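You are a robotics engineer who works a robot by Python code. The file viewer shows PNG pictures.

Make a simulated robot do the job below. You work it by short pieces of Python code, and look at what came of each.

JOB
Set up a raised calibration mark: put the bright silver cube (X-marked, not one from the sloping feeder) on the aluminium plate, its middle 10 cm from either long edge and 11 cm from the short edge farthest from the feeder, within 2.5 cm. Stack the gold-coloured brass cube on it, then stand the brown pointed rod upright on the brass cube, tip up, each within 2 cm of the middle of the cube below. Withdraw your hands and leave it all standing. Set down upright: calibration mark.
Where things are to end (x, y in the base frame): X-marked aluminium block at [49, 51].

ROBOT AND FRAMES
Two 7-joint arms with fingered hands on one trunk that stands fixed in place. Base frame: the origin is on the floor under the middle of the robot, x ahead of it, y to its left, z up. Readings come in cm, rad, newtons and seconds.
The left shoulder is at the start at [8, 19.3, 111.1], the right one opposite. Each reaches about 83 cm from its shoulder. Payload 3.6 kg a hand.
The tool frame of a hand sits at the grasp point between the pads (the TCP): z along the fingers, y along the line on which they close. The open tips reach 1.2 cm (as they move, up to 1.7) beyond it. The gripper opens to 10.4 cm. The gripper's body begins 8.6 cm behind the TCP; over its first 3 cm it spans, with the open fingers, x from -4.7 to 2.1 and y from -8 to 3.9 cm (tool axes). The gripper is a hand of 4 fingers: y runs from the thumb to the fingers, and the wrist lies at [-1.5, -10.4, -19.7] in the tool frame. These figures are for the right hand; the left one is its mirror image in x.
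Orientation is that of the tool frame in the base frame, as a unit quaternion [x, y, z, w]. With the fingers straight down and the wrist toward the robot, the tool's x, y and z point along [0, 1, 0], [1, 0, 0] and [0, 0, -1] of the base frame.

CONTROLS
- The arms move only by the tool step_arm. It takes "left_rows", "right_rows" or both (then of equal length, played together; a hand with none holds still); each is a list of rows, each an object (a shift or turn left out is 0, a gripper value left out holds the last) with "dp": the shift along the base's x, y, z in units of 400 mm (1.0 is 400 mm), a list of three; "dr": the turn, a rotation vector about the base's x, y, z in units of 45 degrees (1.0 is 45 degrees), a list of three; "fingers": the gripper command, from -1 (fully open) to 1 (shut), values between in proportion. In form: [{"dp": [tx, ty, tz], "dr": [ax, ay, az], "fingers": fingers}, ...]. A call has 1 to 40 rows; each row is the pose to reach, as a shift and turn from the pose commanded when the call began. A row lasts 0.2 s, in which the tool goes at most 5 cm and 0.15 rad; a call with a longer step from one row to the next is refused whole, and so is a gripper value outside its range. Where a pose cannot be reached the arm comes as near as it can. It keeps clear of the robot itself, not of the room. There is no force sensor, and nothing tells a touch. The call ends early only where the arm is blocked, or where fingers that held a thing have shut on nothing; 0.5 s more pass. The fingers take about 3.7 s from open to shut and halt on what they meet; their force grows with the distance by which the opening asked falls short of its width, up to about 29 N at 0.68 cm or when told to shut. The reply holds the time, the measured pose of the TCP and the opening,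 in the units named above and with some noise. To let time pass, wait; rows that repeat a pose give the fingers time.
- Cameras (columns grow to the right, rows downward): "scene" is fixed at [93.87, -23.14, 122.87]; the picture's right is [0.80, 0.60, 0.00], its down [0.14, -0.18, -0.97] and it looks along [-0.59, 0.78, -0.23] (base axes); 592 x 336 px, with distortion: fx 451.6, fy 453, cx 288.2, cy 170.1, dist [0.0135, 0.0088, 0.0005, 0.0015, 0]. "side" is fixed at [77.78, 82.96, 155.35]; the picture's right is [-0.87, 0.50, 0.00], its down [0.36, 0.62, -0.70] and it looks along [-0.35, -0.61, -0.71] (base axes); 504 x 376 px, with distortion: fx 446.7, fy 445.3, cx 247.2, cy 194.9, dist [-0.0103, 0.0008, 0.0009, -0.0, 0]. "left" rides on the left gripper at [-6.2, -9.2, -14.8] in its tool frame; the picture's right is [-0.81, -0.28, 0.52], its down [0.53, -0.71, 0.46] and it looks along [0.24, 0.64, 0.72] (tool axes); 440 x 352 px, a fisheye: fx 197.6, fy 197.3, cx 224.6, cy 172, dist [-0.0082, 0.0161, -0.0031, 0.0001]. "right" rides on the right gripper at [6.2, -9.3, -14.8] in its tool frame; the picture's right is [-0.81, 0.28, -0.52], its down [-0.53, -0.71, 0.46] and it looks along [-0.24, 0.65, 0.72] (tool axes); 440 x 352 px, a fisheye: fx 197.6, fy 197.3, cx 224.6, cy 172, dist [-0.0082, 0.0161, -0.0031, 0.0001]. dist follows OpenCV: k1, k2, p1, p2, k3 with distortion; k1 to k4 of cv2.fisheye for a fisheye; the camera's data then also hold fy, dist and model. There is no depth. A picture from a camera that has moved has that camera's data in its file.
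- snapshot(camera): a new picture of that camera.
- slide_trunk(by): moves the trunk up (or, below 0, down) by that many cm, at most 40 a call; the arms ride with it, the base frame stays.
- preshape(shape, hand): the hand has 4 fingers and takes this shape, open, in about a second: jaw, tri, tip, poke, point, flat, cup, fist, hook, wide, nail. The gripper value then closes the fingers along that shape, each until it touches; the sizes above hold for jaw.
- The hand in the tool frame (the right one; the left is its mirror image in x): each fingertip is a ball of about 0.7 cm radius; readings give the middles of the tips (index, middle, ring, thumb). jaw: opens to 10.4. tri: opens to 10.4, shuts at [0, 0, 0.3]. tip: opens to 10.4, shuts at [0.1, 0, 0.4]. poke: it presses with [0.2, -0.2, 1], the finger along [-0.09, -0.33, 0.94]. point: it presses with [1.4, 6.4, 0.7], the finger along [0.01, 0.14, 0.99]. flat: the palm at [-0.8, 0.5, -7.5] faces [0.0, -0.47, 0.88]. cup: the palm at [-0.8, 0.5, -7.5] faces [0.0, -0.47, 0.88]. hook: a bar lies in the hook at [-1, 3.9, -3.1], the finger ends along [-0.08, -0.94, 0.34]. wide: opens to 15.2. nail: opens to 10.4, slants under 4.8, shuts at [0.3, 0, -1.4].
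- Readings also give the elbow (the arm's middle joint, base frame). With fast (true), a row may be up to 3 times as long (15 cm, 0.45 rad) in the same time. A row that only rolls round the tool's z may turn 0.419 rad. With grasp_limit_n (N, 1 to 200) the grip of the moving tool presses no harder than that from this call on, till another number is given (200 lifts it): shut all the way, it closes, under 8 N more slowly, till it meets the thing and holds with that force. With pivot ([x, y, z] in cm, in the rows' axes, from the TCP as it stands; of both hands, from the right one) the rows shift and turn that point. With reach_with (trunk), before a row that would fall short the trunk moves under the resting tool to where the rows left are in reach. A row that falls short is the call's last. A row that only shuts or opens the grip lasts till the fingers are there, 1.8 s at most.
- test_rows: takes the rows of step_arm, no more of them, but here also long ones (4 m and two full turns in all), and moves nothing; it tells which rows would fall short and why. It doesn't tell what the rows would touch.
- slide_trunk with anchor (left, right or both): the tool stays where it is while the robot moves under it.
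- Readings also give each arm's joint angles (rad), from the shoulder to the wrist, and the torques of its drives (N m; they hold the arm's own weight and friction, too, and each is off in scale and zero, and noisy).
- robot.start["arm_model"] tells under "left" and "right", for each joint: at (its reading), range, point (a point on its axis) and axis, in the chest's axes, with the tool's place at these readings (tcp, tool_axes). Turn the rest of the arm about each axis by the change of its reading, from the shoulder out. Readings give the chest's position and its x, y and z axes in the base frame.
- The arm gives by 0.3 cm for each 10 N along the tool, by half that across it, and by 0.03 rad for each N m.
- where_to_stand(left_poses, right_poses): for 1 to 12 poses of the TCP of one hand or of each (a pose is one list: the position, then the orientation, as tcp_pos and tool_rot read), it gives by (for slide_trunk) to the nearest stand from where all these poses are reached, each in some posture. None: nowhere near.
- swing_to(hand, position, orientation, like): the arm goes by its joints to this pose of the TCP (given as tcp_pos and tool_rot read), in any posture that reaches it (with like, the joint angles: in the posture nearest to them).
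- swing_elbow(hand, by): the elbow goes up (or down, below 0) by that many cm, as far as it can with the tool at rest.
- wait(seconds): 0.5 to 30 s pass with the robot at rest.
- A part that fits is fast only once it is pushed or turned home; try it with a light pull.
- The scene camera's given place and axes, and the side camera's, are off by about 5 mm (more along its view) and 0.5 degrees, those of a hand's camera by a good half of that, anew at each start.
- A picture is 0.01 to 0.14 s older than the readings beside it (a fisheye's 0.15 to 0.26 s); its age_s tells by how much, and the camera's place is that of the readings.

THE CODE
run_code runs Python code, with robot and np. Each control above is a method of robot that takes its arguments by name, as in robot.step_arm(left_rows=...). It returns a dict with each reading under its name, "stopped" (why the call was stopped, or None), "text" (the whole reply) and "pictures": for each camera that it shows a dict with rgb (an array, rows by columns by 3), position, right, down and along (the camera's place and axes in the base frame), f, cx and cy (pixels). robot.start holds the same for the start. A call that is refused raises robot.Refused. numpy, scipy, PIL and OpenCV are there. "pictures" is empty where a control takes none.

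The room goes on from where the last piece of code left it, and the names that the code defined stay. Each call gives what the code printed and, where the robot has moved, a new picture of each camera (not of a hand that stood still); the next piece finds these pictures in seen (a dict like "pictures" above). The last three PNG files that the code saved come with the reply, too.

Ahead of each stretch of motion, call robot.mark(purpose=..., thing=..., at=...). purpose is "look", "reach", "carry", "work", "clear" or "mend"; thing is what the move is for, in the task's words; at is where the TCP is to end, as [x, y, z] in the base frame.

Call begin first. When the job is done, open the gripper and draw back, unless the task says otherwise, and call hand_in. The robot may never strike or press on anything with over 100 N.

Request:
begin()

```text
The code runs in /workdir/runs/start0.
clock: 0.0
left_tcp_pos: [38.58, 41.4, 107.16]
left_tool_rot: [0.707, 0.707, 0.0, 0.0]
left_opening: 10.37
left_shape: jaw
left_fingertips: [[-0.6, 5.76, 0.36], [1.11, 5.9, 0.39], [2.8, 6.01, 0.02], [0.04, -5.82, 0.22]]
left_joint angles: [0.36, 1.365, 0.962, 2.103, 1.506, -1.731, 0.365]
left_joint torques: [6.17, 12.36, 4.76, -0.6, -0.17, 0.61, -0.08]
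left_elbow: [8.72, 50.34, 106.9]
right_tcp_pos: [44.74, 8.87, 110.91]
right_tool_rot: [0.707, 0.707, -0.001, 0.0]
right_opening: 10.38
right_shape: jaw
right_fingertips: [[0.53, 5.77, 0.29], [-1.2, 5.85, 0.39], [-2.74, 5.87, -0.03], [0.0, -5.92, 0.17]]
right_joint angles: [2.536, 0.136, -1.328, 1.782, -1.766, 1.82, -1.55]
right_joint torques: [13.83, 2.44, 6.76, -1.37, -0.47, -0.02, 0.14]
right_elbow: [36.44, -20.75, 124.16]
trunk travel left (down, up): [-34.3, 19.3]
chest position: [6.29, 0.01, 112.08]
chest axes: [[0.8478, 0.0002, -0.5303], [-0.0002, 1.0, 0.0], [0.5303, 0.0001, 0.8478]]
at 0 s; pictures: scene, right, left, side
```

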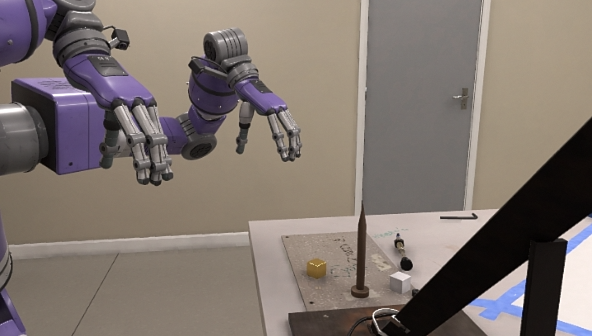

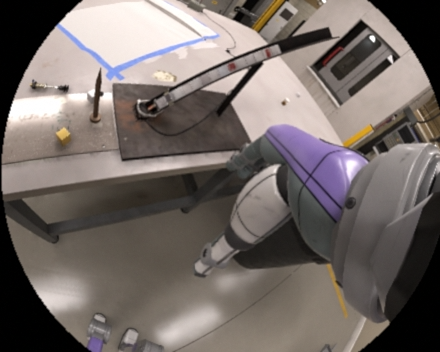

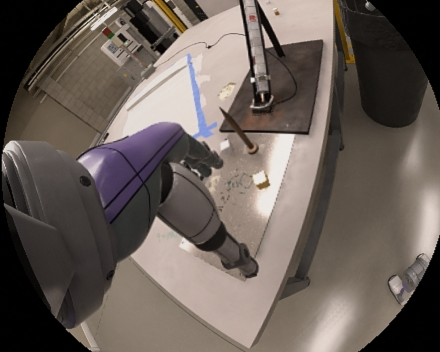

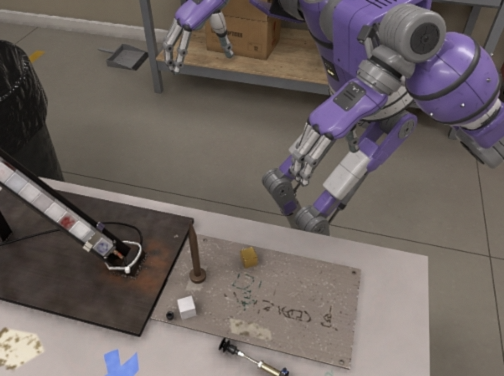

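```python
from PIL import Image
import cv2
P=robot.start['pictures']
for k,v in P.items():
    print(k,{a:b for a,b in v.items() if a!='rgb'})
print(robot.start['arm_model'])
def crop(p,box,s,name):
    im=Image.fromarray(np.asarray(p['rgb']).astype(np.uint8)).crop(box)
    im=im.resize((im.width*s,im.height*s),Image.BICUBIC); im.save(name)
crop(P['side'],(130,200,380,376),5,'a.png')
crop(P['scene'],(260,190,460,336),6,'b.png')
crop(P['left'],(170,90,320,290),6,'c.png')
```

```text
scene {'position': array([ 93.87, -23.14, 122.87]), 'right': array([0.7966, 0.6045, 0.    ]), 'down': array([ 0.1387, -0.1828, -0.9733]), 'along': array([-0.5884,  0.7753, -0.2295]), 'f': 451.6, 'cx': 288.2, 'cy': 170.1, 'fy': 453.0, 'dist': array([0.0135, 0.0088, 0.0005, 0.0015, 0.    ]), 'model': 'radial', 'age_s': 0.071}
right {'position': array([ 35.52,  15.07, 125.9 ]), 'right': array([ 0.2756, -0.8098,  0.5179]), 'down': array([-0.7123, -0.5339, -0.4557]), 'along': array([ 0.6455, -0.2434, -0.724 ]), 'f': 197.6, 'cx': 224.6, 'cy': 172.0, 'fy': 197.3, 'dist': array([-0.0082,  0.0161, -0.0031,  0.0001]), 'model': 'fisheye', 'age_s': 0.155}
left {'position': array([ 29.44,  35.06, 122.13]), 'right': array([-0.2759, -0.8107, -0.5165]), 'down': array([-0.7124,  0.5332, -0.4564]), 'along': array([ 0.6453,  0.242 , -0.7246]), 'f': 197.6, 'cx': 224.6, 'cy': 172.0, 'fy': 197.3, 'dist': array([-0.0082,  0.0161, -0.0031,  0.0001]), 'model': 'fisheye', 'age_s': 0.161}
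side {'position': array([ 77.78,  82.96, 155.35]), 'right': array([-0.866,  0.5  ,  0.   ]), 'down': array([ 0.3571,  0.6185, -0.6999]), 'along': array([-0.3499, -0.6062, -0.7142]), 'f': 446.7, 'cx': 247.2, 'cy': 194.9, 'fy': 445.3, 'dist': array([-0.0103,  0.0008,  0.0009, -0.    ,  0.    ]), 'model': 'radial', 'age_s': 0.104}
{'left': {'at': [0.35971, 1.36467, 0.96203, 2.10312, 1.50639, -1.73119, 0.3646], 'range': [[-1.15192, 2.96706], [-0.40143, 2.56563], [-2.56563, 2.56563], [0.03491, 2.51327], [-2.86234, 2.86234], [-2.00713, 2.00713], [-3.00197, 3.00197]], 'point': [[2.0, 12.46, 0.0], [2.0, 19.26, 0.0], [2.67, 28.42, -1.79], [4.98, 50.29, -3.2], [7.21, 49.75, 6.19], [10.75, 42.86, 24.18], [15.89, 42.86, 22.21]], 'axis': [[0.0, -1.0, 0.0], [0.936, 0.0, 0.352], [-0.0721, -0.9788, 0.1916], [0.9649, -0.1171, -0.2351], [-0.181, 0.3521, -0.9183], [-0.1278, -0.9342, -0.333], [-0.9337, 0.0001, 0.358]], 'slides': [False, False, False, False, False, False, False], 'tcp': [30.07, 41.35, 12.99], 'tool_axes': [[0.0002, 1.0, 0.0001], [0.8478, -0.0002, 0.5303], [0.5303, 0.0, -0.8478]]}, 'right': {'at': [2.53527, 0.13614, -1.32854, 1.78198, -1.76715, 1.81985, -1.55003], 'range': [[-1.15192, 2.96706], [-0.40143, 2.56563], [-2.56563, 2.56563], [0.03491, 2.51327], [-2.86234, 2.86234], [-2.00713, 2.00713], [-3.00197, 3.00197]], 'point': [[2.0, -12.46, 0.0], [2.0, -19.26, 0.0], [7.28, -20.53, 7.62], [19.26, -20.69, 26.11], [18.61, -11.56, 29.22], [13.95, 7.41, 30.57], [19.09, 7.41, 28.61]], 'axis': [[0.0, -1.0, 0.0], [0.8217, 0.0, -0.5699], [0.5646, -0.1358, 0.8141], [-0.8163, -0.2376, 0.5265], [-0.2376, 0.9689, 0.069], [-0.3571, -0.0211, -0.9338], [0.934, 0.0, -0.3572]], 'slides': [False, False, False, False, False, False, False], 'tcp': [33.28, 8.91, 19.4], 'tool_axes': [[-0.0002, 1.0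, -0.0004], [0.8474, 0.0003, 0.531], [0.531, -0.0002, -0.8474]]}}
at 0 s; pictures: a.png, b.png, c.png
```

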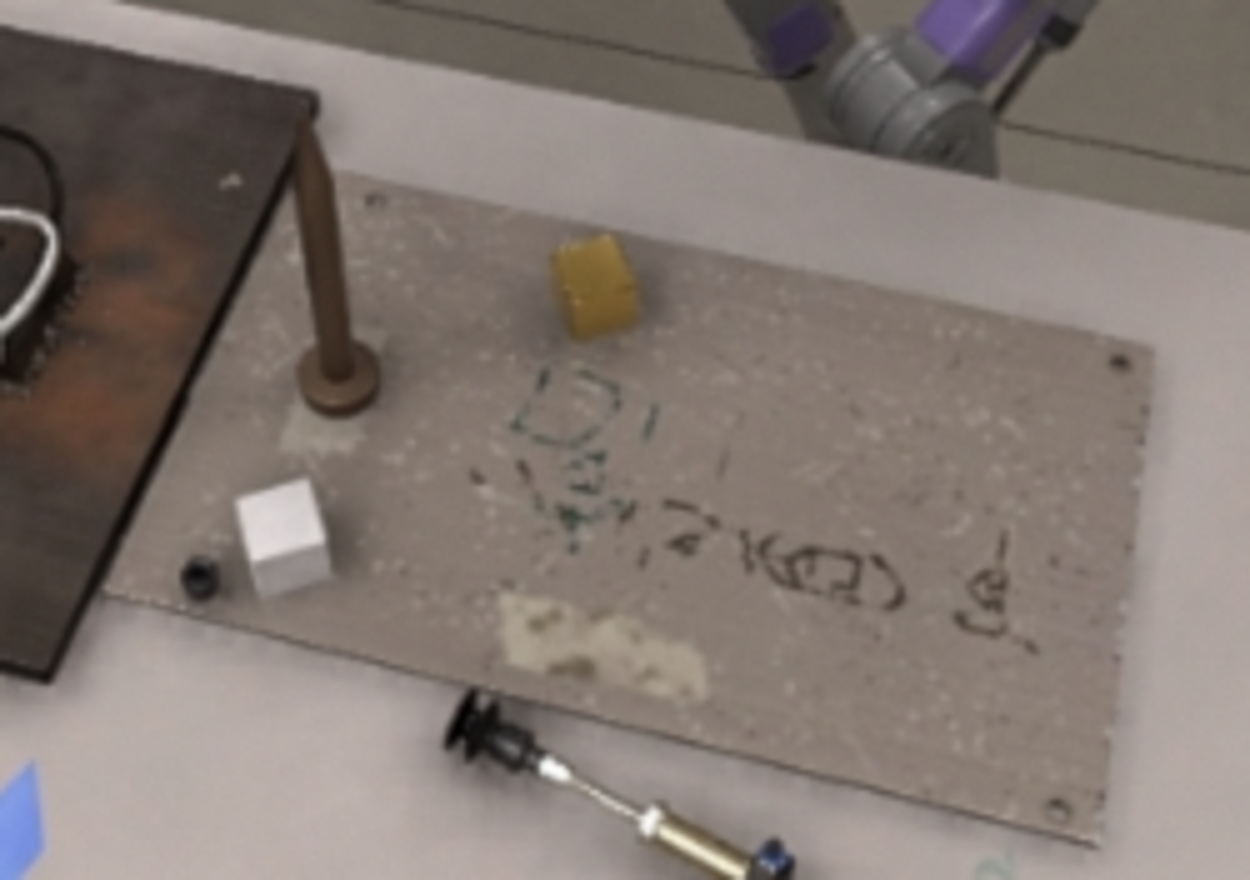

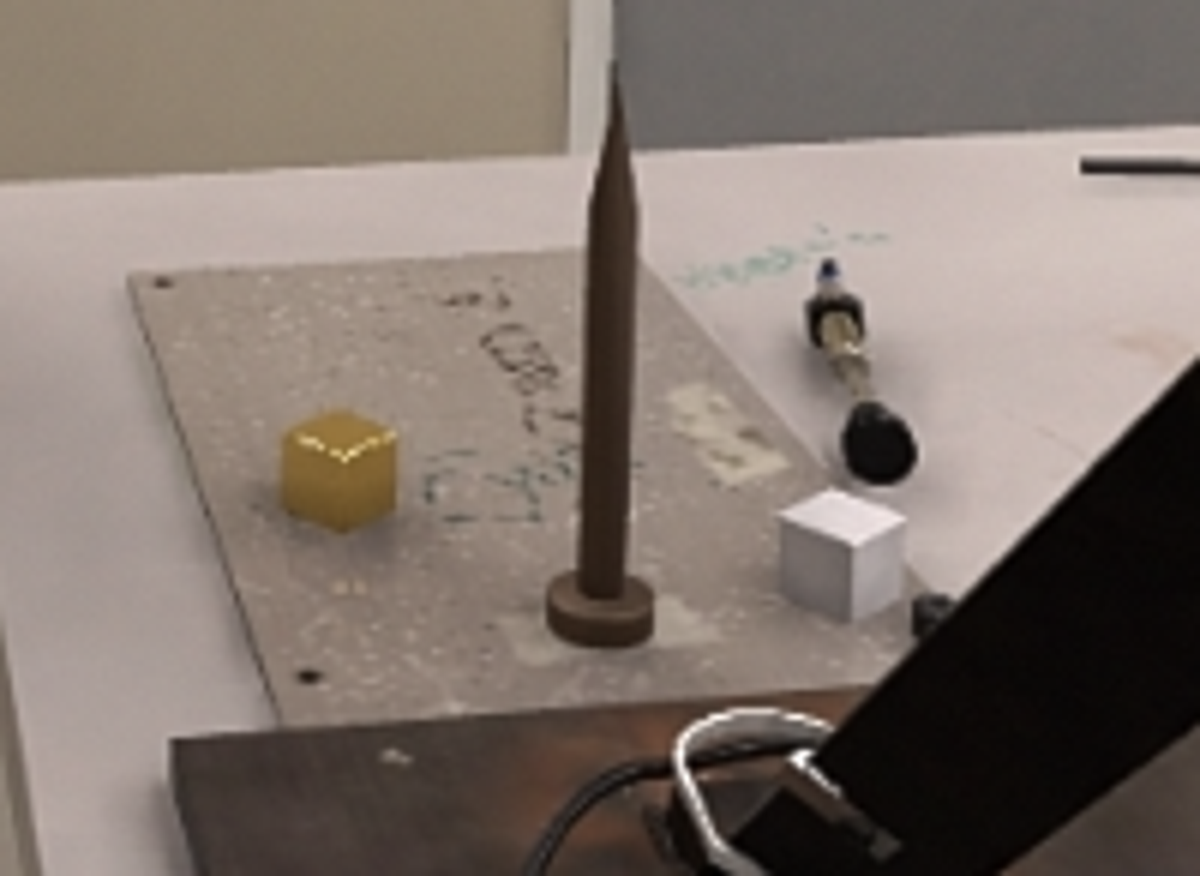

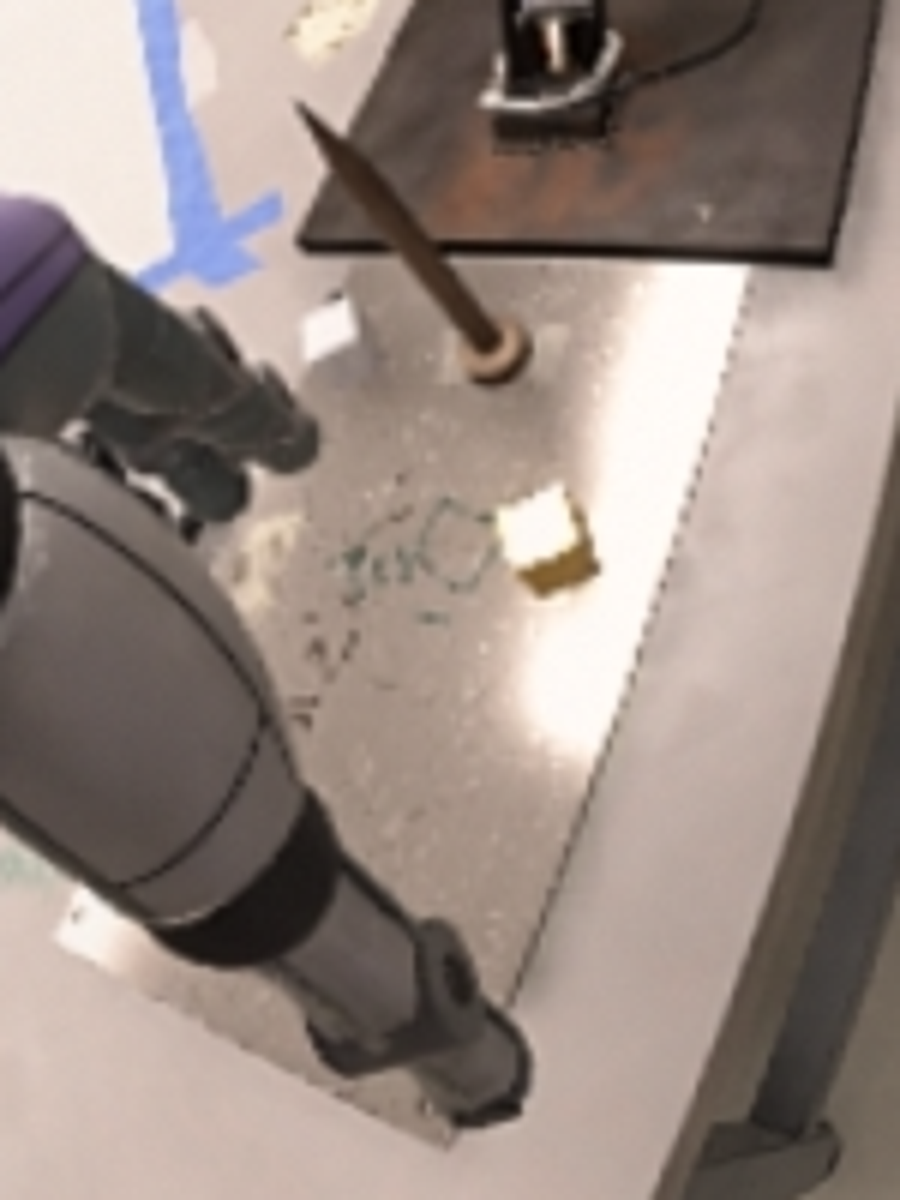

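```python
from scipy.spatial.transform import Rotation as R
from scipy.optimize import least_squares
def Kof(p): return np.array([[p['f'],0,p['cx']],[0,p['fy'],p['cy']],[0,0,1.]])
def Rof(p):
    M=np.array([p['right'],p['down'],p['along']],float)
    u,s,vt=np.linalg.svd(M); return u@vt
def ray(p,uv):
    a=np.array(uv,float).reshape(1,1,2)
    if p['model']=='fisheye': n=cv2.fisheye.undistortPoints(a,Kof(p),np.array(p['dist'],float))
    else: n=cv2.undistortPoints(a,Kof(p),np.array(p['dist'],float))
    d=Rof(p).T@np.array([*n.ravel(),1.]); return np.array(p['position'],float),d/np.linalg.norm(d)
def proj(p,X):
    X=np.atleast_2d(np.array(X,float)); c=(X-p['position'])@Rof(p).T
    if p['model']=='fisheye':
        r=np.hypot(c[:,0],c[:,1]); th=np.arctan2(r,c[:,2]); k=p['dist']
        td=th*(1+k[0]*th**2+k[1]*th**4+k[2]*th**6+k[3]*th**8)
        return np.c_[p['f']*td*c[:,0]/r+p['cx'],p['fy']*td*c[:,1]/r+p['cy']]
    u,_=cv2.projectPoints(c,np.zeros(3),np.zeros(3),Kof(p),np.array(p['dist'],float)); return u.reshape(-1,2)
def tri(obs):
    A=np.zeros((3,3));b=np.zeros(3)
    for p,uv in obs:
        o,d=ray(p,uv); M=np.eye(3)-np.outer(d,d); A+=M;b+=M@o
    X=np.linalg.solve(A,b)
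    return X,[np.round(proj(p,X)[0]-uv,1) for p,uv in obs]
def onz(p,uv,z):
    o,d=ray(p,uv); return o+d*(z-o[2])/d[2]
def unc(X,Y,x0,y0,s): return np.array([x0+(X+.5)/s-.5,y0+(Y+.5)/s-.5])
def avg(cam,n=6):
    ps=[robot.snapshot(camera=cam)['pictures'][cam] for i in range(n)]
    p=dict(ps[-1]); p['rgb']=np.mean([q['rgb'] for q in ps],0)
    for k in ['position','right','down','along']: p[k]=np.mean([q[k] for q in ps],0)
    return p
A0={c:avg(c) for c in ['scene','side','left','right']}
sd=lambda X,Y:(A0['side'],unc(X,Y,130,200,5))
sc=lambda X,Y:(A0['scene'],unc(X,Y,260,190,6))
lf=lambda X,Y:(A0['left'],unc(X,Y,170,90,6))
np.set_printoptions(precision=2,suppress=True)
print('tip',tri([sd(301,102),sc(616,58),lf(297,100)]))
print('hole1',tri([sd(376,201),sc(308,677)]))
print('hole2',tri([sd(1120,361),sc(162,283)]))
print('corner',tri([sd(1154,346),sc(128,273),lf(452,1147)]))
print('corner2',tri([sd(1099,842),lf(55,938)]))
print('dark corner',tri([sd(317,92),sc(171,739),lf(833,258)]))
print('speck',tri([sd(232,181),sc(395,755),lf(704,212)]))
print('silver top',tri([sd(281,519),sc(842,517),lf(331,329)]))
print('gold top',tri([sd(593,266),sc(341,434),lf(538,527)]))
print('rod base top',tri([sd(339,372),sc(601,594),lf(494,349)]))
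crop(A0['side'],(155,235,275,330),10,'a.png')
crop(A0['scene'],(295,240,425,310),10,'b.png')
crop(A0['right'],(0,55,150,175),8,'c.png')
```

```text
tip (array([ 62.19,  37.98, 102.1 ]), [array([ 0.7, -0.7]), array([0.8, 0.6]), array([-0. , -0.2])])
hole1 (array([57.38, 30.8 , 86.08]), [array([-0.2,  0.2]), array([-0.3, -0.2])])
hole2 (array([36.72, 51.36, 85.74]), [array([-0.4,  0.7]), array([-0.6, -0.5])])
corner (array([35.23, 51.39, 85.76]), [array([-0.9,  0.5]), array([-0.1, -0.4]), array([0.1, 0.6])])
corner2 (array([49.13, 65.36, 86.24]), [array([-0.2, -0. ]), array([-0.1,  0.1])])
dark corner (array([57.11, 25.06, 86.82]), [array([0.1, 0.2]), array([-0.8,  0.3]), array([-0.4, -0.3])])
speck (array([62.15, 27.75, 87.07]), [array([-0.4,  0. ]), array([ 0.3, -0.6]), array([0.4, 0.4])])
silver top (array([66.91, 43.38, 88.66]), [array([-0. , -0.4]), array([ 1.1, -0.7]), array([0.6, 0.4])])
gold top (array([52.62, 39.54, 88.6 ]), [array([-0.6,  0.6]), array([-0. , -0.9]), array([0.7, 0.3])])
rod base top (array([62.3 , 37.97, 87.05]), [array([-0. , -0.1]), array([ 0.5, -0.3]), array([0.3, 0.2])])
at 0 s; pictures: a.png, b.png, c.png
```

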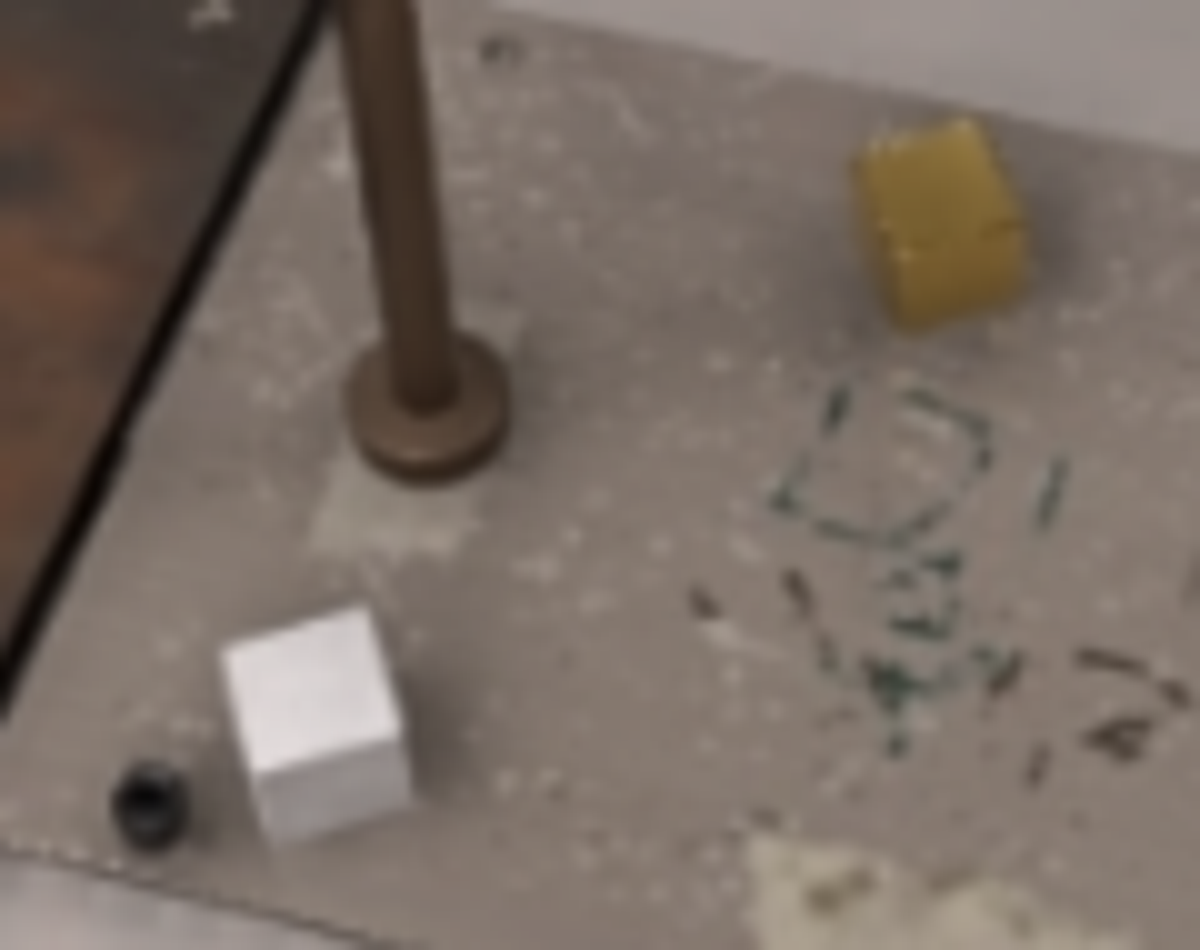

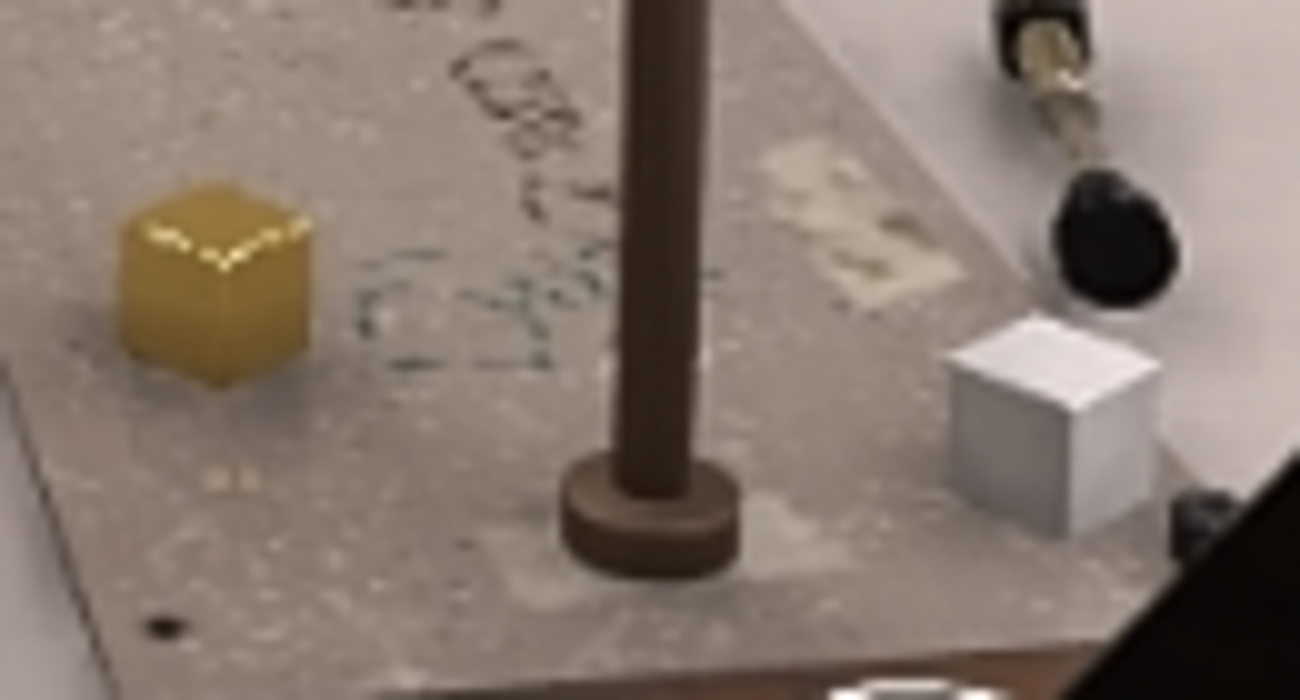

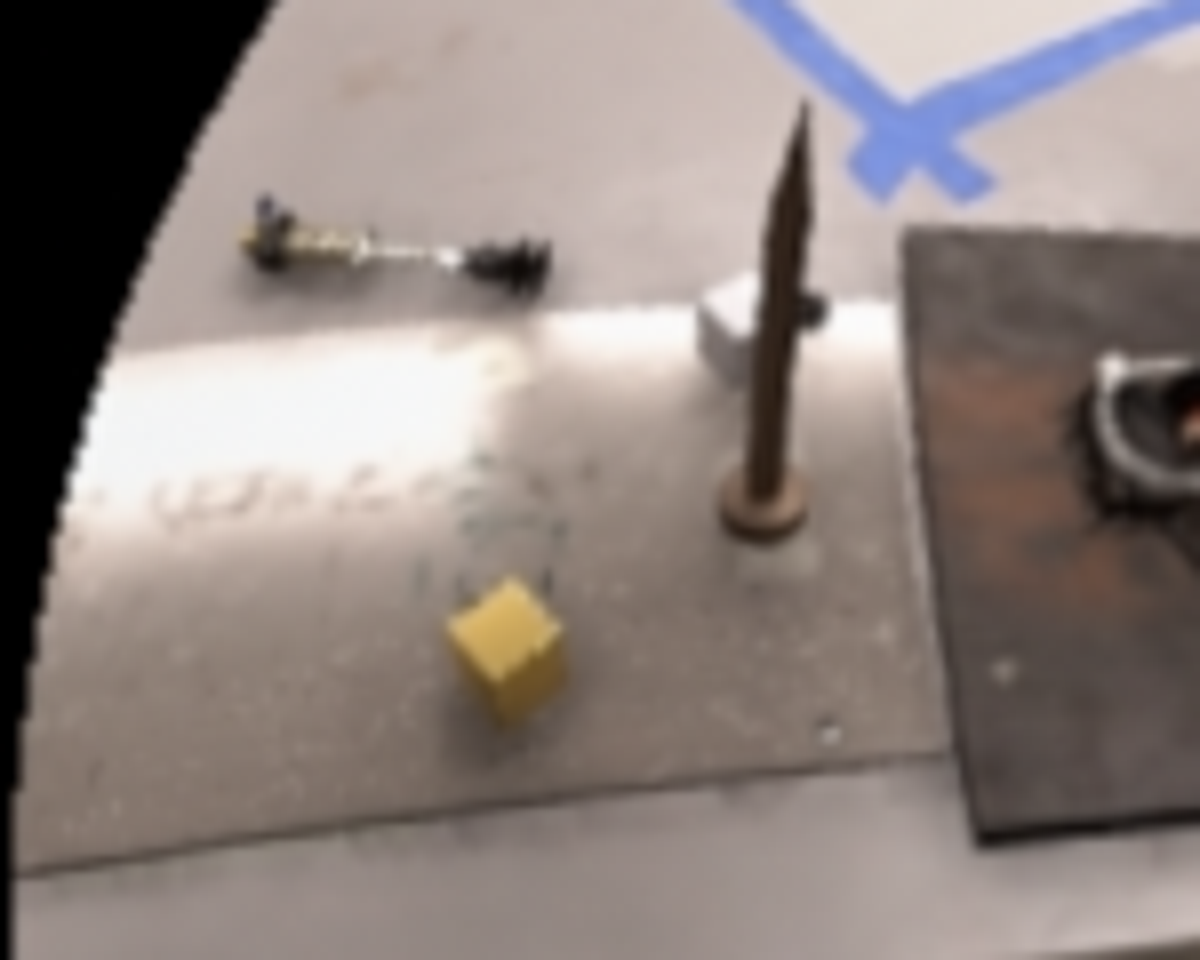

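```python
def adj(p,d):
    q=dict(p); Rm=R.from_rotvec(d[3:]).as_matrix()
    q['position']=np.array(p['position'])+d[:3]
    for k in ['right','down','along']: q[k]=Rm@np.array(p[k])
    return q
s1=lambda X,Y:('side',unc(X,Y,130,200,5)); s2=lambda X,Y:('side',unc(X,Y,155,235,10))
c1=lambda X,Y:('scene',unc(X,Y,260,190,6)); c2=lambda X,Y:('scene',unc(X,Y,295,240,10))
l1=lambda X,Y:('left',unc(X,Y,170,90,6)); r1=lambda X,Y:('right',unc(X,Y,0,55,8))
free={'tip':[s1(301,102),c1(616,58),l1(297,100),r1(806,97)],
 'dc':[s1(317,92),c1(171,739),l1(833,258),r1(977,835)],
 'dc2':[s1(48,673),l1(299,240),r1(904,229)],
 'speck':[s1(232,181),c1(395,755),l1(704,212),r1(1004,669)],
 'rb':[s2(428,395),c2(651,490),l1(494,349),r1(764,497)],
 'bolt':[s2(146,795),r1(810,303)]}
flat={'h1':[s2(499,51),c2(164,627),r1(828,730)],'h2':[s1(1120,361),c1(162,283)],
 'k1':[s1(1154,346),c1(128,273),l1(452,1147)],'k2':[s1(1099,842),l1(55,938)],'h3':[s1(1058,809),l1(77,913)]}
# cube corners (sx,sy,top)
cub={'silver':[((1,-1,1),s2(222,654)),((-1,-1,1),s2(364,606)),((-1,1,1),s2(401,728)),((1,1,1),s2(256,775)),((1,1,0),s2(273,848)),((-1,1,0),s2(414,800)),
  ((-1,-1,1),c2(946,358)),((1,-1,1),c2(1074,409)),((1,1,1),c2(1163,365)),((-1,1,1),c2(1037,315)),((1,-1,0),c2(1069,540)),((-1,-1,0),c2(948,487))],
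 'gold':[((1,-1,1),s2(850,157)),((-1,-1,1),s2(978,117)),((-1,1,1),s2(1030,223)),((1,1,1),s2(900,260)),((1,1,0),s2(903,338)),((-1,1,0),s2(1024,296)),
  ((-1,-1,1),c2(120,221)),((1,-1,1),c2(223,262)),((1,1,1),c2(314,217)),((-1,1,1),c2(214,180)),((1,-1,0),c2(222,390)),((-1,-1,0),c2(120,345)),((1,1,0),c2(312,342)),
  ((-1,1,1),r1(446,629)),((1,1,1),r1(512,576)),((1,-1,1),r1(564,627)),((-1,-1,1),r1(498,680)),((-1,-1,0),r1(505,728))]}
cams=['scene','side','left','right']
def cubept(c,zp,k):
    x,y,a,s=c; return np.array([x+s/2*(k[0]*np.cos(a)-k[1]*np.sin(a)),y+s/2*(k[0]*np.sin(a)+k[1]*np.cos(a)),zp+s*k[2]])
x0=[np.zeros(24),[86.],[66.9,43.4,-.2,2.5],[52.6,39.5,-.1,2.5]]
for k,o in free.items(): x0.append(tri([(A0[c],u) for c,u in o])[0])
for k,o in flat.items(): x0.append(tri([(A0[c],u) for c,u in o])[0][:2])
x0=np.concatenate(x0)
def res(x):
    r=[];C={}
    for i,c in enumerate(cams):
        d=x[6*i:6*i+6]; C[c]=adj(A0[c],d); w=1 if i<2 else .6
        r+=list(d[:3]/(.35*w))+list(d[3:]/(np.radians(.33)*w))
    zp=x[24]
    for j,n in enumerate(cub):
        for k,(c,u) in cub[n]: r+=list((proj(C[c],cubept(x[25+4*j:29+4*j],zp,k))[0]-u)/.4)
    i=33
    for k,o in free.items():
        for c,u in o: r+=list((proj(C[c],x[i:i+3])[0]-u)/.4)
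        i+=3
    for k,o in flat.items():
        for c,u in o: r+=list((proj(C[c],[*x[i:i+2],zp])[0]-u)/.4)
        i+=2
    return np.array(r)
S=least_squares(res,x0); x=S.x
print(np.sqrt(np.mean(S.fun**2)))
sig=np.sqrt(np.diag(np.linalg.inv(S.jac.T@S.jac)))
DC={c:x[6*i:6*i+6] for i,c in enumerate(cams)}
for c in cams: print(c,DC[c][:3],np.degrees(DC[c][3:]))
print('zp',x[24],sig[24]); print(x[25:29],np.degrees(x[27]),sig[25:29]);print(x[29:33],np.degrees(x[31]))
i=33;PT={}
for k in free: PT[k]=x[i:i+3];i+=3
for k in flat: PT[k]=np.r_[x[i:i+2],x[24]];i+=2
for k in PT: print(k,PT[k])
e=PT['k2']-PT['k1'];print(np.linalg.norm(e));e/=np.linalg.norm(e)
print('target',(PT['k1']+PT['k2'])/2+11*np.array([e[1],-e[0],0]))
crop(A0['side'],(0,0,504,376),3,'a.png')
crop(A0['scene'],(0,0,330,220),4,'b.png')
crop(A0['left'],(0,0,440,352),3,'c.png')
```

```text
0.7506595698285221
scene [ 0.27 -0.2  -0.39] [ 0.2   0.58 -0.21]
side [-0.38 -0.24 -0.27] [ 0.15 -0.22 -0.03]
left [ 0.16  0.3  -0.06] [-0.05  0.21  0.01]
right [-0.12 -0.14  0.3 ] [-0.14 -0.17  0.08]
zp 86.1388399612197 0.22752230283928515
[66.88 43.58 -0.19  2.43] -10.712727541685766 [0.17 0.17 0.01 0.03]
[52.57 39.89 -0.13  2.48] -7.717827642994937
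tip [ 62.19  38.26 102.06]
dc [57.07 25.37 86.79]
dc2 [75.59 43.88 86.84]
speck [62.08 28.01 86.96]
rb [62.26 38.21 87.  ]
bolt [69.87 43.19 87.11]
h1 [57.4  31.09 86.14]
h2 [36.97 51.62 86.14]
k1 [35.37 51.59 86.14]
k2 [49.12 65.43 86.14]
h3 [49.6  63.96 86.14]
19.511730551468023
target [50.04 50.76 86.14]
at 0 s; pictures: a.png, b.png, c.png
```

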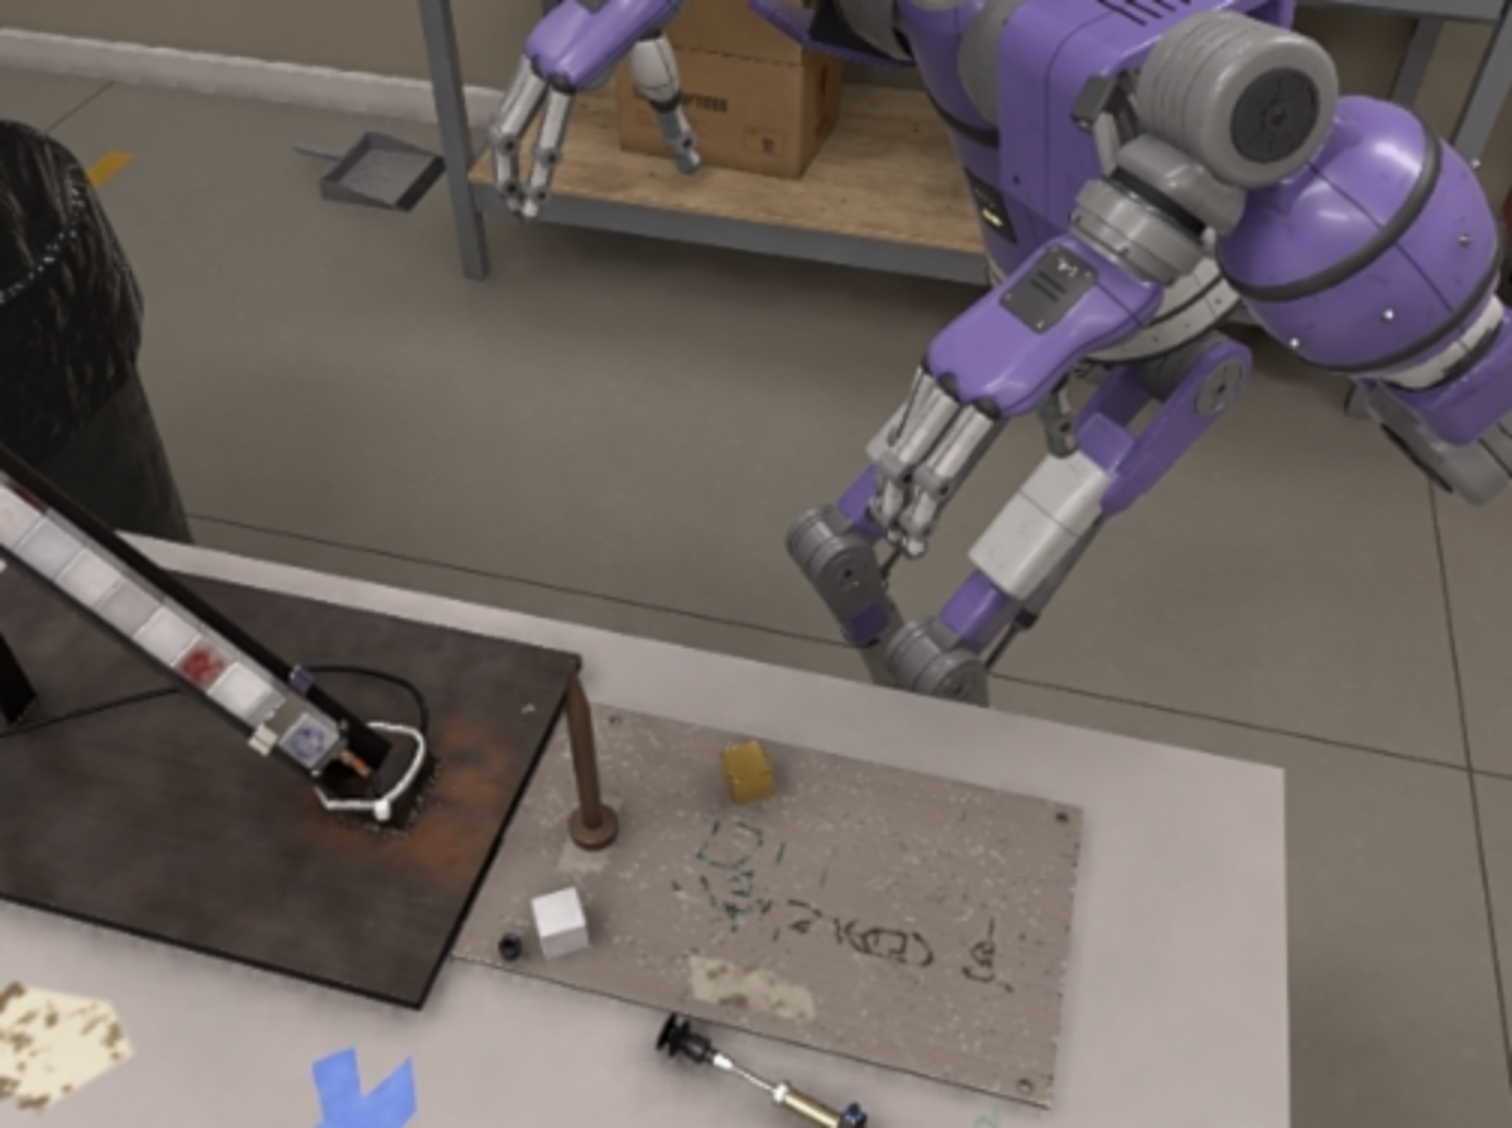

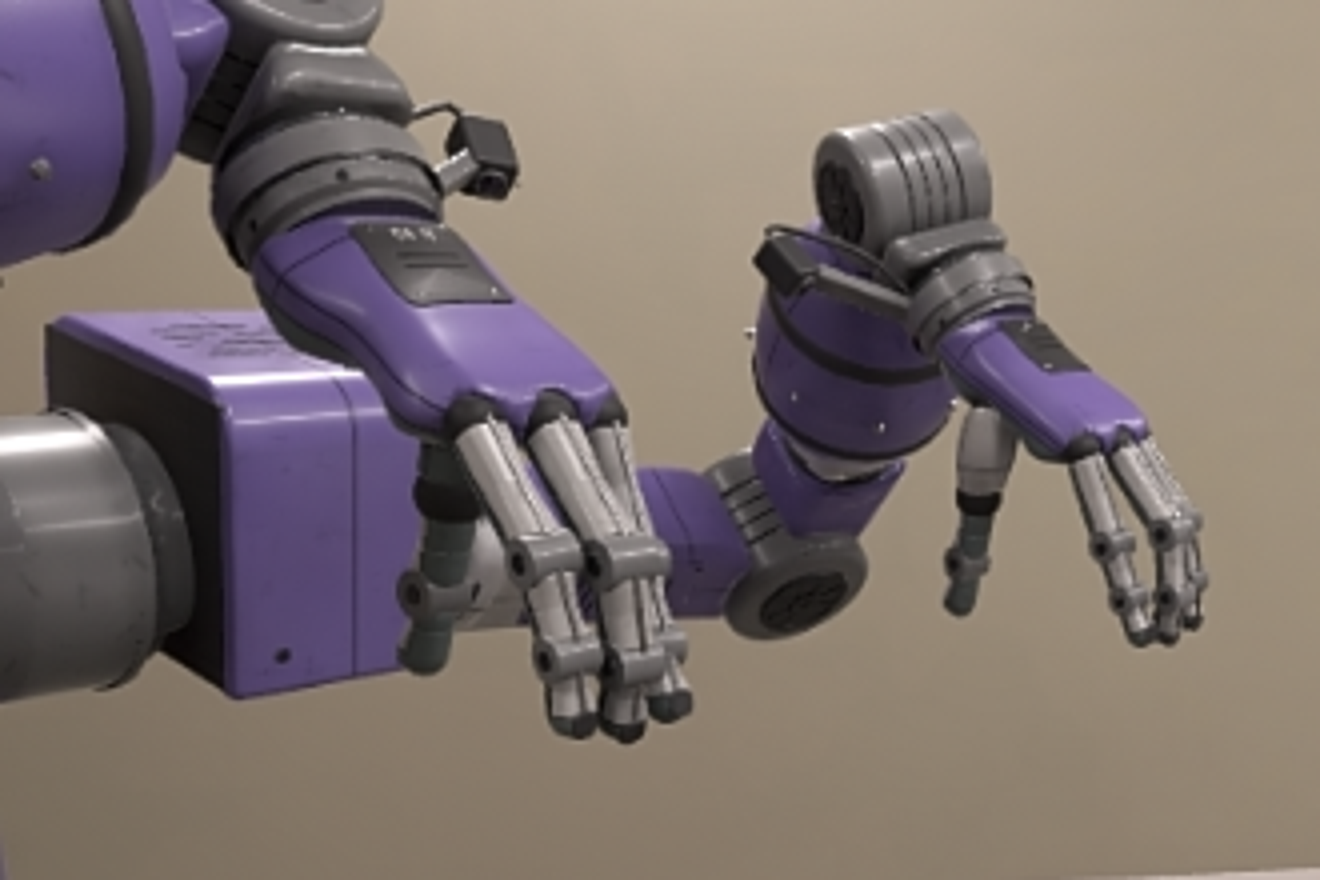

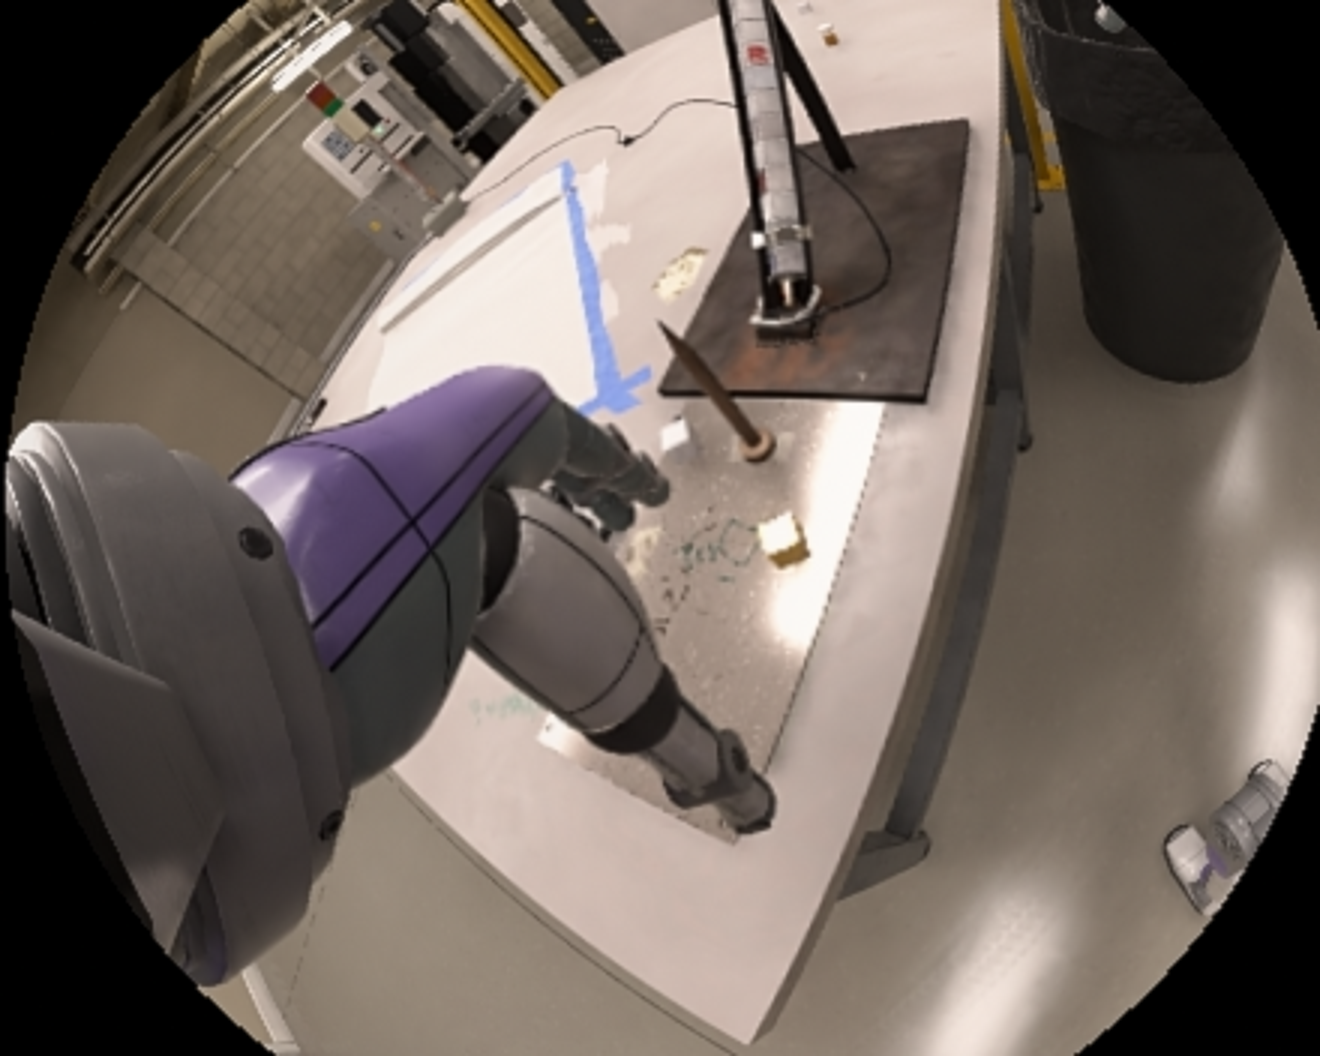

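```python
ZP=x[24]; SIL=x[25:29].copy(); GOLD=x[29:33].copy()
R0=R.from_quat([.70711,.70711,0,0])
def ori(yaw): return R.from_euler('z',yaw)*R0
rs=[robot.snapshot(camera='side') for i in range(8)]
print(np.std([r['left_tcp_pos'] for r in rs],0))
cmd={'p':np.mean([r['left_tcp_pos'] for r in rs],0),'yaw':0.,'g':-1.}
print(cmd)
def g_of(w): return 1-2*w/10.4
def bez(pts,n):
    pts=np.array(pts,float); t=np.linspace(0,1,400)
    q=np.repeat(pts[None],400,0)
    while q.shape[1]>1: q=q[:,:-1]*(1-t)[:,None,None]+q[:,1:]*t[:,None,None]
    q=q[:,0]; L=np.r_[0,np.cumsum(np.linalg.norm(np.diff(q,axis=0),axis=1))]
    u=np.arange(1,n+1)/n; s=(1-np.cos(np.pi*u))/2
    return np.c_[[np.interp(s*L[-1],L,q[:,i]) for i in range(3)]].T,s
def mkrows(ps,yaws,gs=None):
    rows=[]
    for i,(p,y) in enumerate(zip(ps,yaws)):
        r={'dp':[float(v) for v in (p-cmd['p'])/40],'dr':[0.,0.,float((y-cmd['yaw'])/(np.pi/4))]}
        if gs is not None and gs[i] is not None: r['fingers']=float(gs[i])
        rows.append(r)
    return rows
def show(r):
    for k in ['stopped','clock','left_tcp_pos','left_tool_rot','left_opening','left_fingertips','left_elbow','left_joint angles','left_joint torques','chest position']:
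        v=r.get(k); print(k,np.array(v).tolist() if v is not None else None)
def run(ps,yaws,gs=None,**kw):
    r=robot.step_arm(left_rows=mkrows(ps,yaws,gs),**kw)
    cmd['p']=np.array(ps[-1],float);cmd['yaw']=yaws[-1]
    if gs is not None and gs[-1] is not None: cmd['g']=gs[-1]
    show(r); print('cmd',cmd); return r
def tcp_for(xy,yaw,z,off=(0.22,0)):
    v=ori(yaw).apply([off[0],off[1],0]); return np.array([xy[0]-v[0],xy[1]-v[1],z])
pre=tcp_for(SIL[:2],SIL[2],92.0)
ps,s=bez([cmd['p'],[52,47,108],[66.8,45.5,106],pre],16)
print(ps)
ps2=np.vstack([ps,pre-[0,0,3.9]]); 
print(robot.test_rows(left_rows=mkrows(ps2,np.r_[s,1]*SIL[2]))['text'])
way=[pre,pre-[0,0,3.9],pre+[0,0,3],[49.5,50.9,93],[49.5,50.9,88],[49.5,50.9,93],[52.6,39.7,93],[52.6,39.7,87.8],[49.5,50.9,95],[55,45,106],[62.2,38,106],[62.2,38,96.5],[49.5,50.9,103],[49.5,50.9,112]]
print(robot.test_rows(left_rows=mkrows(np.array(way,float),[SIL[2]]*len(way)))['text'])
```

```text
Traceback (most recent call last):
  File "code4", line 6, in <module>
    print(np.std([r['left_tcp_pos'] for r in rs],0))
                  ~^^^^^^^^^^^^^^^^
KeyError: 'left_tcp_pos'
at 0 s; pictures: none, as the robot has not moved
```

```python
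print(rs[0].keys(), robot.start.keys())
cmd={'p':np.array(robot.start['left_tcp_pos'],float),'yaw':0.,'g':-1.}
def g_of(w): return 1-2*w/10.4
def bez(pts,n):
    pts=np.array(pts,float); t=np.linspace(0,1,400)
    q=np.repeat(pts[None],400,0)
    while q.shape[1]>1: q=q[:,:-1]*(1-t)[:,None,None]+q[:,1:]*t[:,None,None]
    q=q[:,0]; L=np.r_[0,np.cumsum(np.linalg.norm(np.diff(q,axis=0),axis=1))]
    u=np.arange(1,n+1)/n; s=(1-np.cos(np.pi*u))/2
    return np.array([np.interp(s*L[-1],L,q[:,i]) for i in range(3)]).T,s
def mkrows(ps,yaws,gs=None):
    rows=[]
    for i,(p,y) in enumerate(zip(ps,yaws)):
        r={'dp':[float(v) for v in (p-cmd['p'])/40],'dr':[0.,0.,float((y-cmd['yaw'])/(np.pi/4))]}
        if gs is not None and gs[i] is not None: r['fingers']=float(gs[i])
        rows.append(r)
    return rows
def show(r):
    for k in ['stopped','clock','left_tcp_pos','left_tool_rot','left_opening','left_fingertips','left_elbow','left_joint angles','left_joint torques','chest position']:
        v=r.get(k); print(k,np.array(v).tolist() if v is not None else None)
def run(ps,yaws,gs=None,**kw):
    r=robot.step_arm(left_rows=mkrows(ps,yaws,gs),**kw)
    cmd['p']=np.array(ps[-1],float);cmd['yaw']=yaws[-1]
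    if gs is not None and gs[-1] is not None: cmd['g']=gs[-1]
    show(r); print('cmd',cmd); return r
def tcp_for(xy,yaw,z,off=(0.22,0)):
    v=ori(yaw).apply([off[0],off[1],0]); return np.array([xy[0]-v[0],xy[1]-v[1],z])
pre=tcp_for(SIL[:2],SIL[2],92.0)
ps,s=bez([cmd['p'],[52,47,108],[66.8,45.5,106],pre],16)
print(ps)
ps2=np.vstack([ps,pre-[0,0,3.9]]); 
print(robot.test_rows(left_rows=mkrows(ps2,np.r_[s,1]*SIL[2]))['text'])
way=[pre,pre-[0,0,3.9],pre+[0,0,3],[49.5,50.9,93],[49.5,50.9,88],[49.5,50.9,93],[52.6,39.7,93],[52.6,39.7,87.8],[49.5,50.9,95],[55,45,106],[62.2,38,106],[62.2,38,96.5],[49.5,50.9,103],[49.5,50.9,112]]
print(robot.test_rows(left_rows=mkrows(np.array(way,float),[SIL[2]]*len(way)))['text'])
```

```text
dict_keys(['stopped', 'text', 'taken', 'pictures']) dict_keys(['stopped', 'text', 'clock', 'left_tcp_pos', 'left_tool_rot', 'left_opening', 'left_shape', 'left_fingertips', 'left_joint angles', 'left_joint torques', 'left_elbow', 'right_tcp_pos', 'right_tool_rot', 'right_opening', 'right_shape', 'right_fingertips', 'right_joint angles', 'right_joint torques', 'right_elbow', 'trunk travel left (down, up)', 'chest position', 'chest axes', 'pictures', 'arm_model'])
[[ 38.91  41.54 107.18]
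 [ 39.89  41.92 107.23]
 [ 41.51  42.51 107.29]
 [ 43.71  43.2  107.32]
 [ 46.44  43.91 107.26]
 [ 49.58  44.53 107.02]
 [ 52.99  45.   106.51]
 [ 56.49  45.25 105.6 ]
 [ 59.82  45.26 104.17]
 [ 62.66  45.03 102.18]
 [ 64.73  44.64  99.77]
 [ 65.97  44.22  97.28]
 [ 66.56  43.85  95.08]
 [ 66.78  43.58  93.4 ]
 [ 66.83  43.42  92.35]
 [ 66.83  43.36  92.  ]]
every row is in reach
left fingertips at the last pose, as now bent (base frame): [[72.5, 41.6, 87.9], [72.9, 43.3, 87.8], [73.4, 44.9, 88.2], [61.1, 44.4, 88.0]]
every row is in reach
left fingertips at the last pose, as now bent (base frame): [[55.2, 49.2, 111.8], [55.6, 50.8, 111.7], [56.0, 52.5, 112.1], [43.8, 52.0, 111.9]]
at 0 s; pictures: scene, side
```

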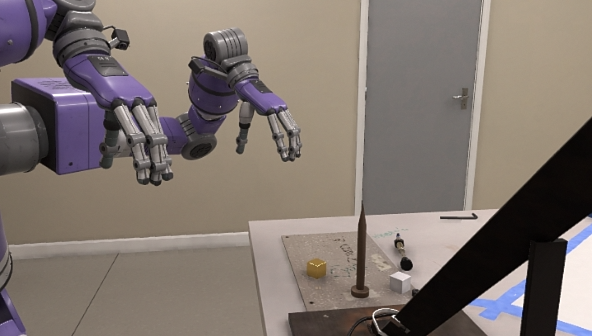

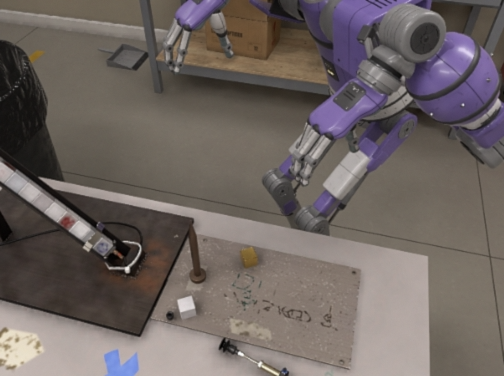

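```python
robot.mark(purpose='reach',thing='bright silver cube',at=[float(pre[0]),float(pre[1]),88.1])
gs=np.minimum(-1+(np.arange(1,17)/13)*(g_of(4.2)+1),g_of(4.2))
r=run(ps,s*SIL[2],gs)
r1_=r
A1={c:avg(c) for c in ['scene','side','left']}
crop(A1['side'],(130,200,280,340),8,'a.png')
crop(A1['scene'],(320,180,460,310),8,'b.png')
crop(A1['left'],(170,120,320,270),8,'c.png')
```

```text
stopped None
clock 3.6
left_tcp_pos [66.86, 43.43, 92.03]
left_tool_rot [0.769, 0.639, -0.002, -0.001]
left_opening 4.18
left_fingertips [[-0.61, 2.78, 0.38], [1.13, 2.83, 0.25], [2.69, 2.91, -0.01], [-0.05, -2.77, 0.31]]
left_elbow [28.7, 42.21, 116.49]
left_joint angles [-0.681, 2.25, 0.89, 0.934, 2.218, -0.757, -0.37]
left_joint torques [17.42, 3.53, 4.89, -2.59, 0.21, 0.64, -0.11]
chest position [6.29, 0.01, 112.08]
cmd {'p': array([66.83, 43.36, 92.  ]), 'yaw': np.float64(-0.1869723674714947), 'g': np.float64(0.1923076923076923)}
at 4 s; pictures: scene, left, side, a.png, b.png, c.png
```

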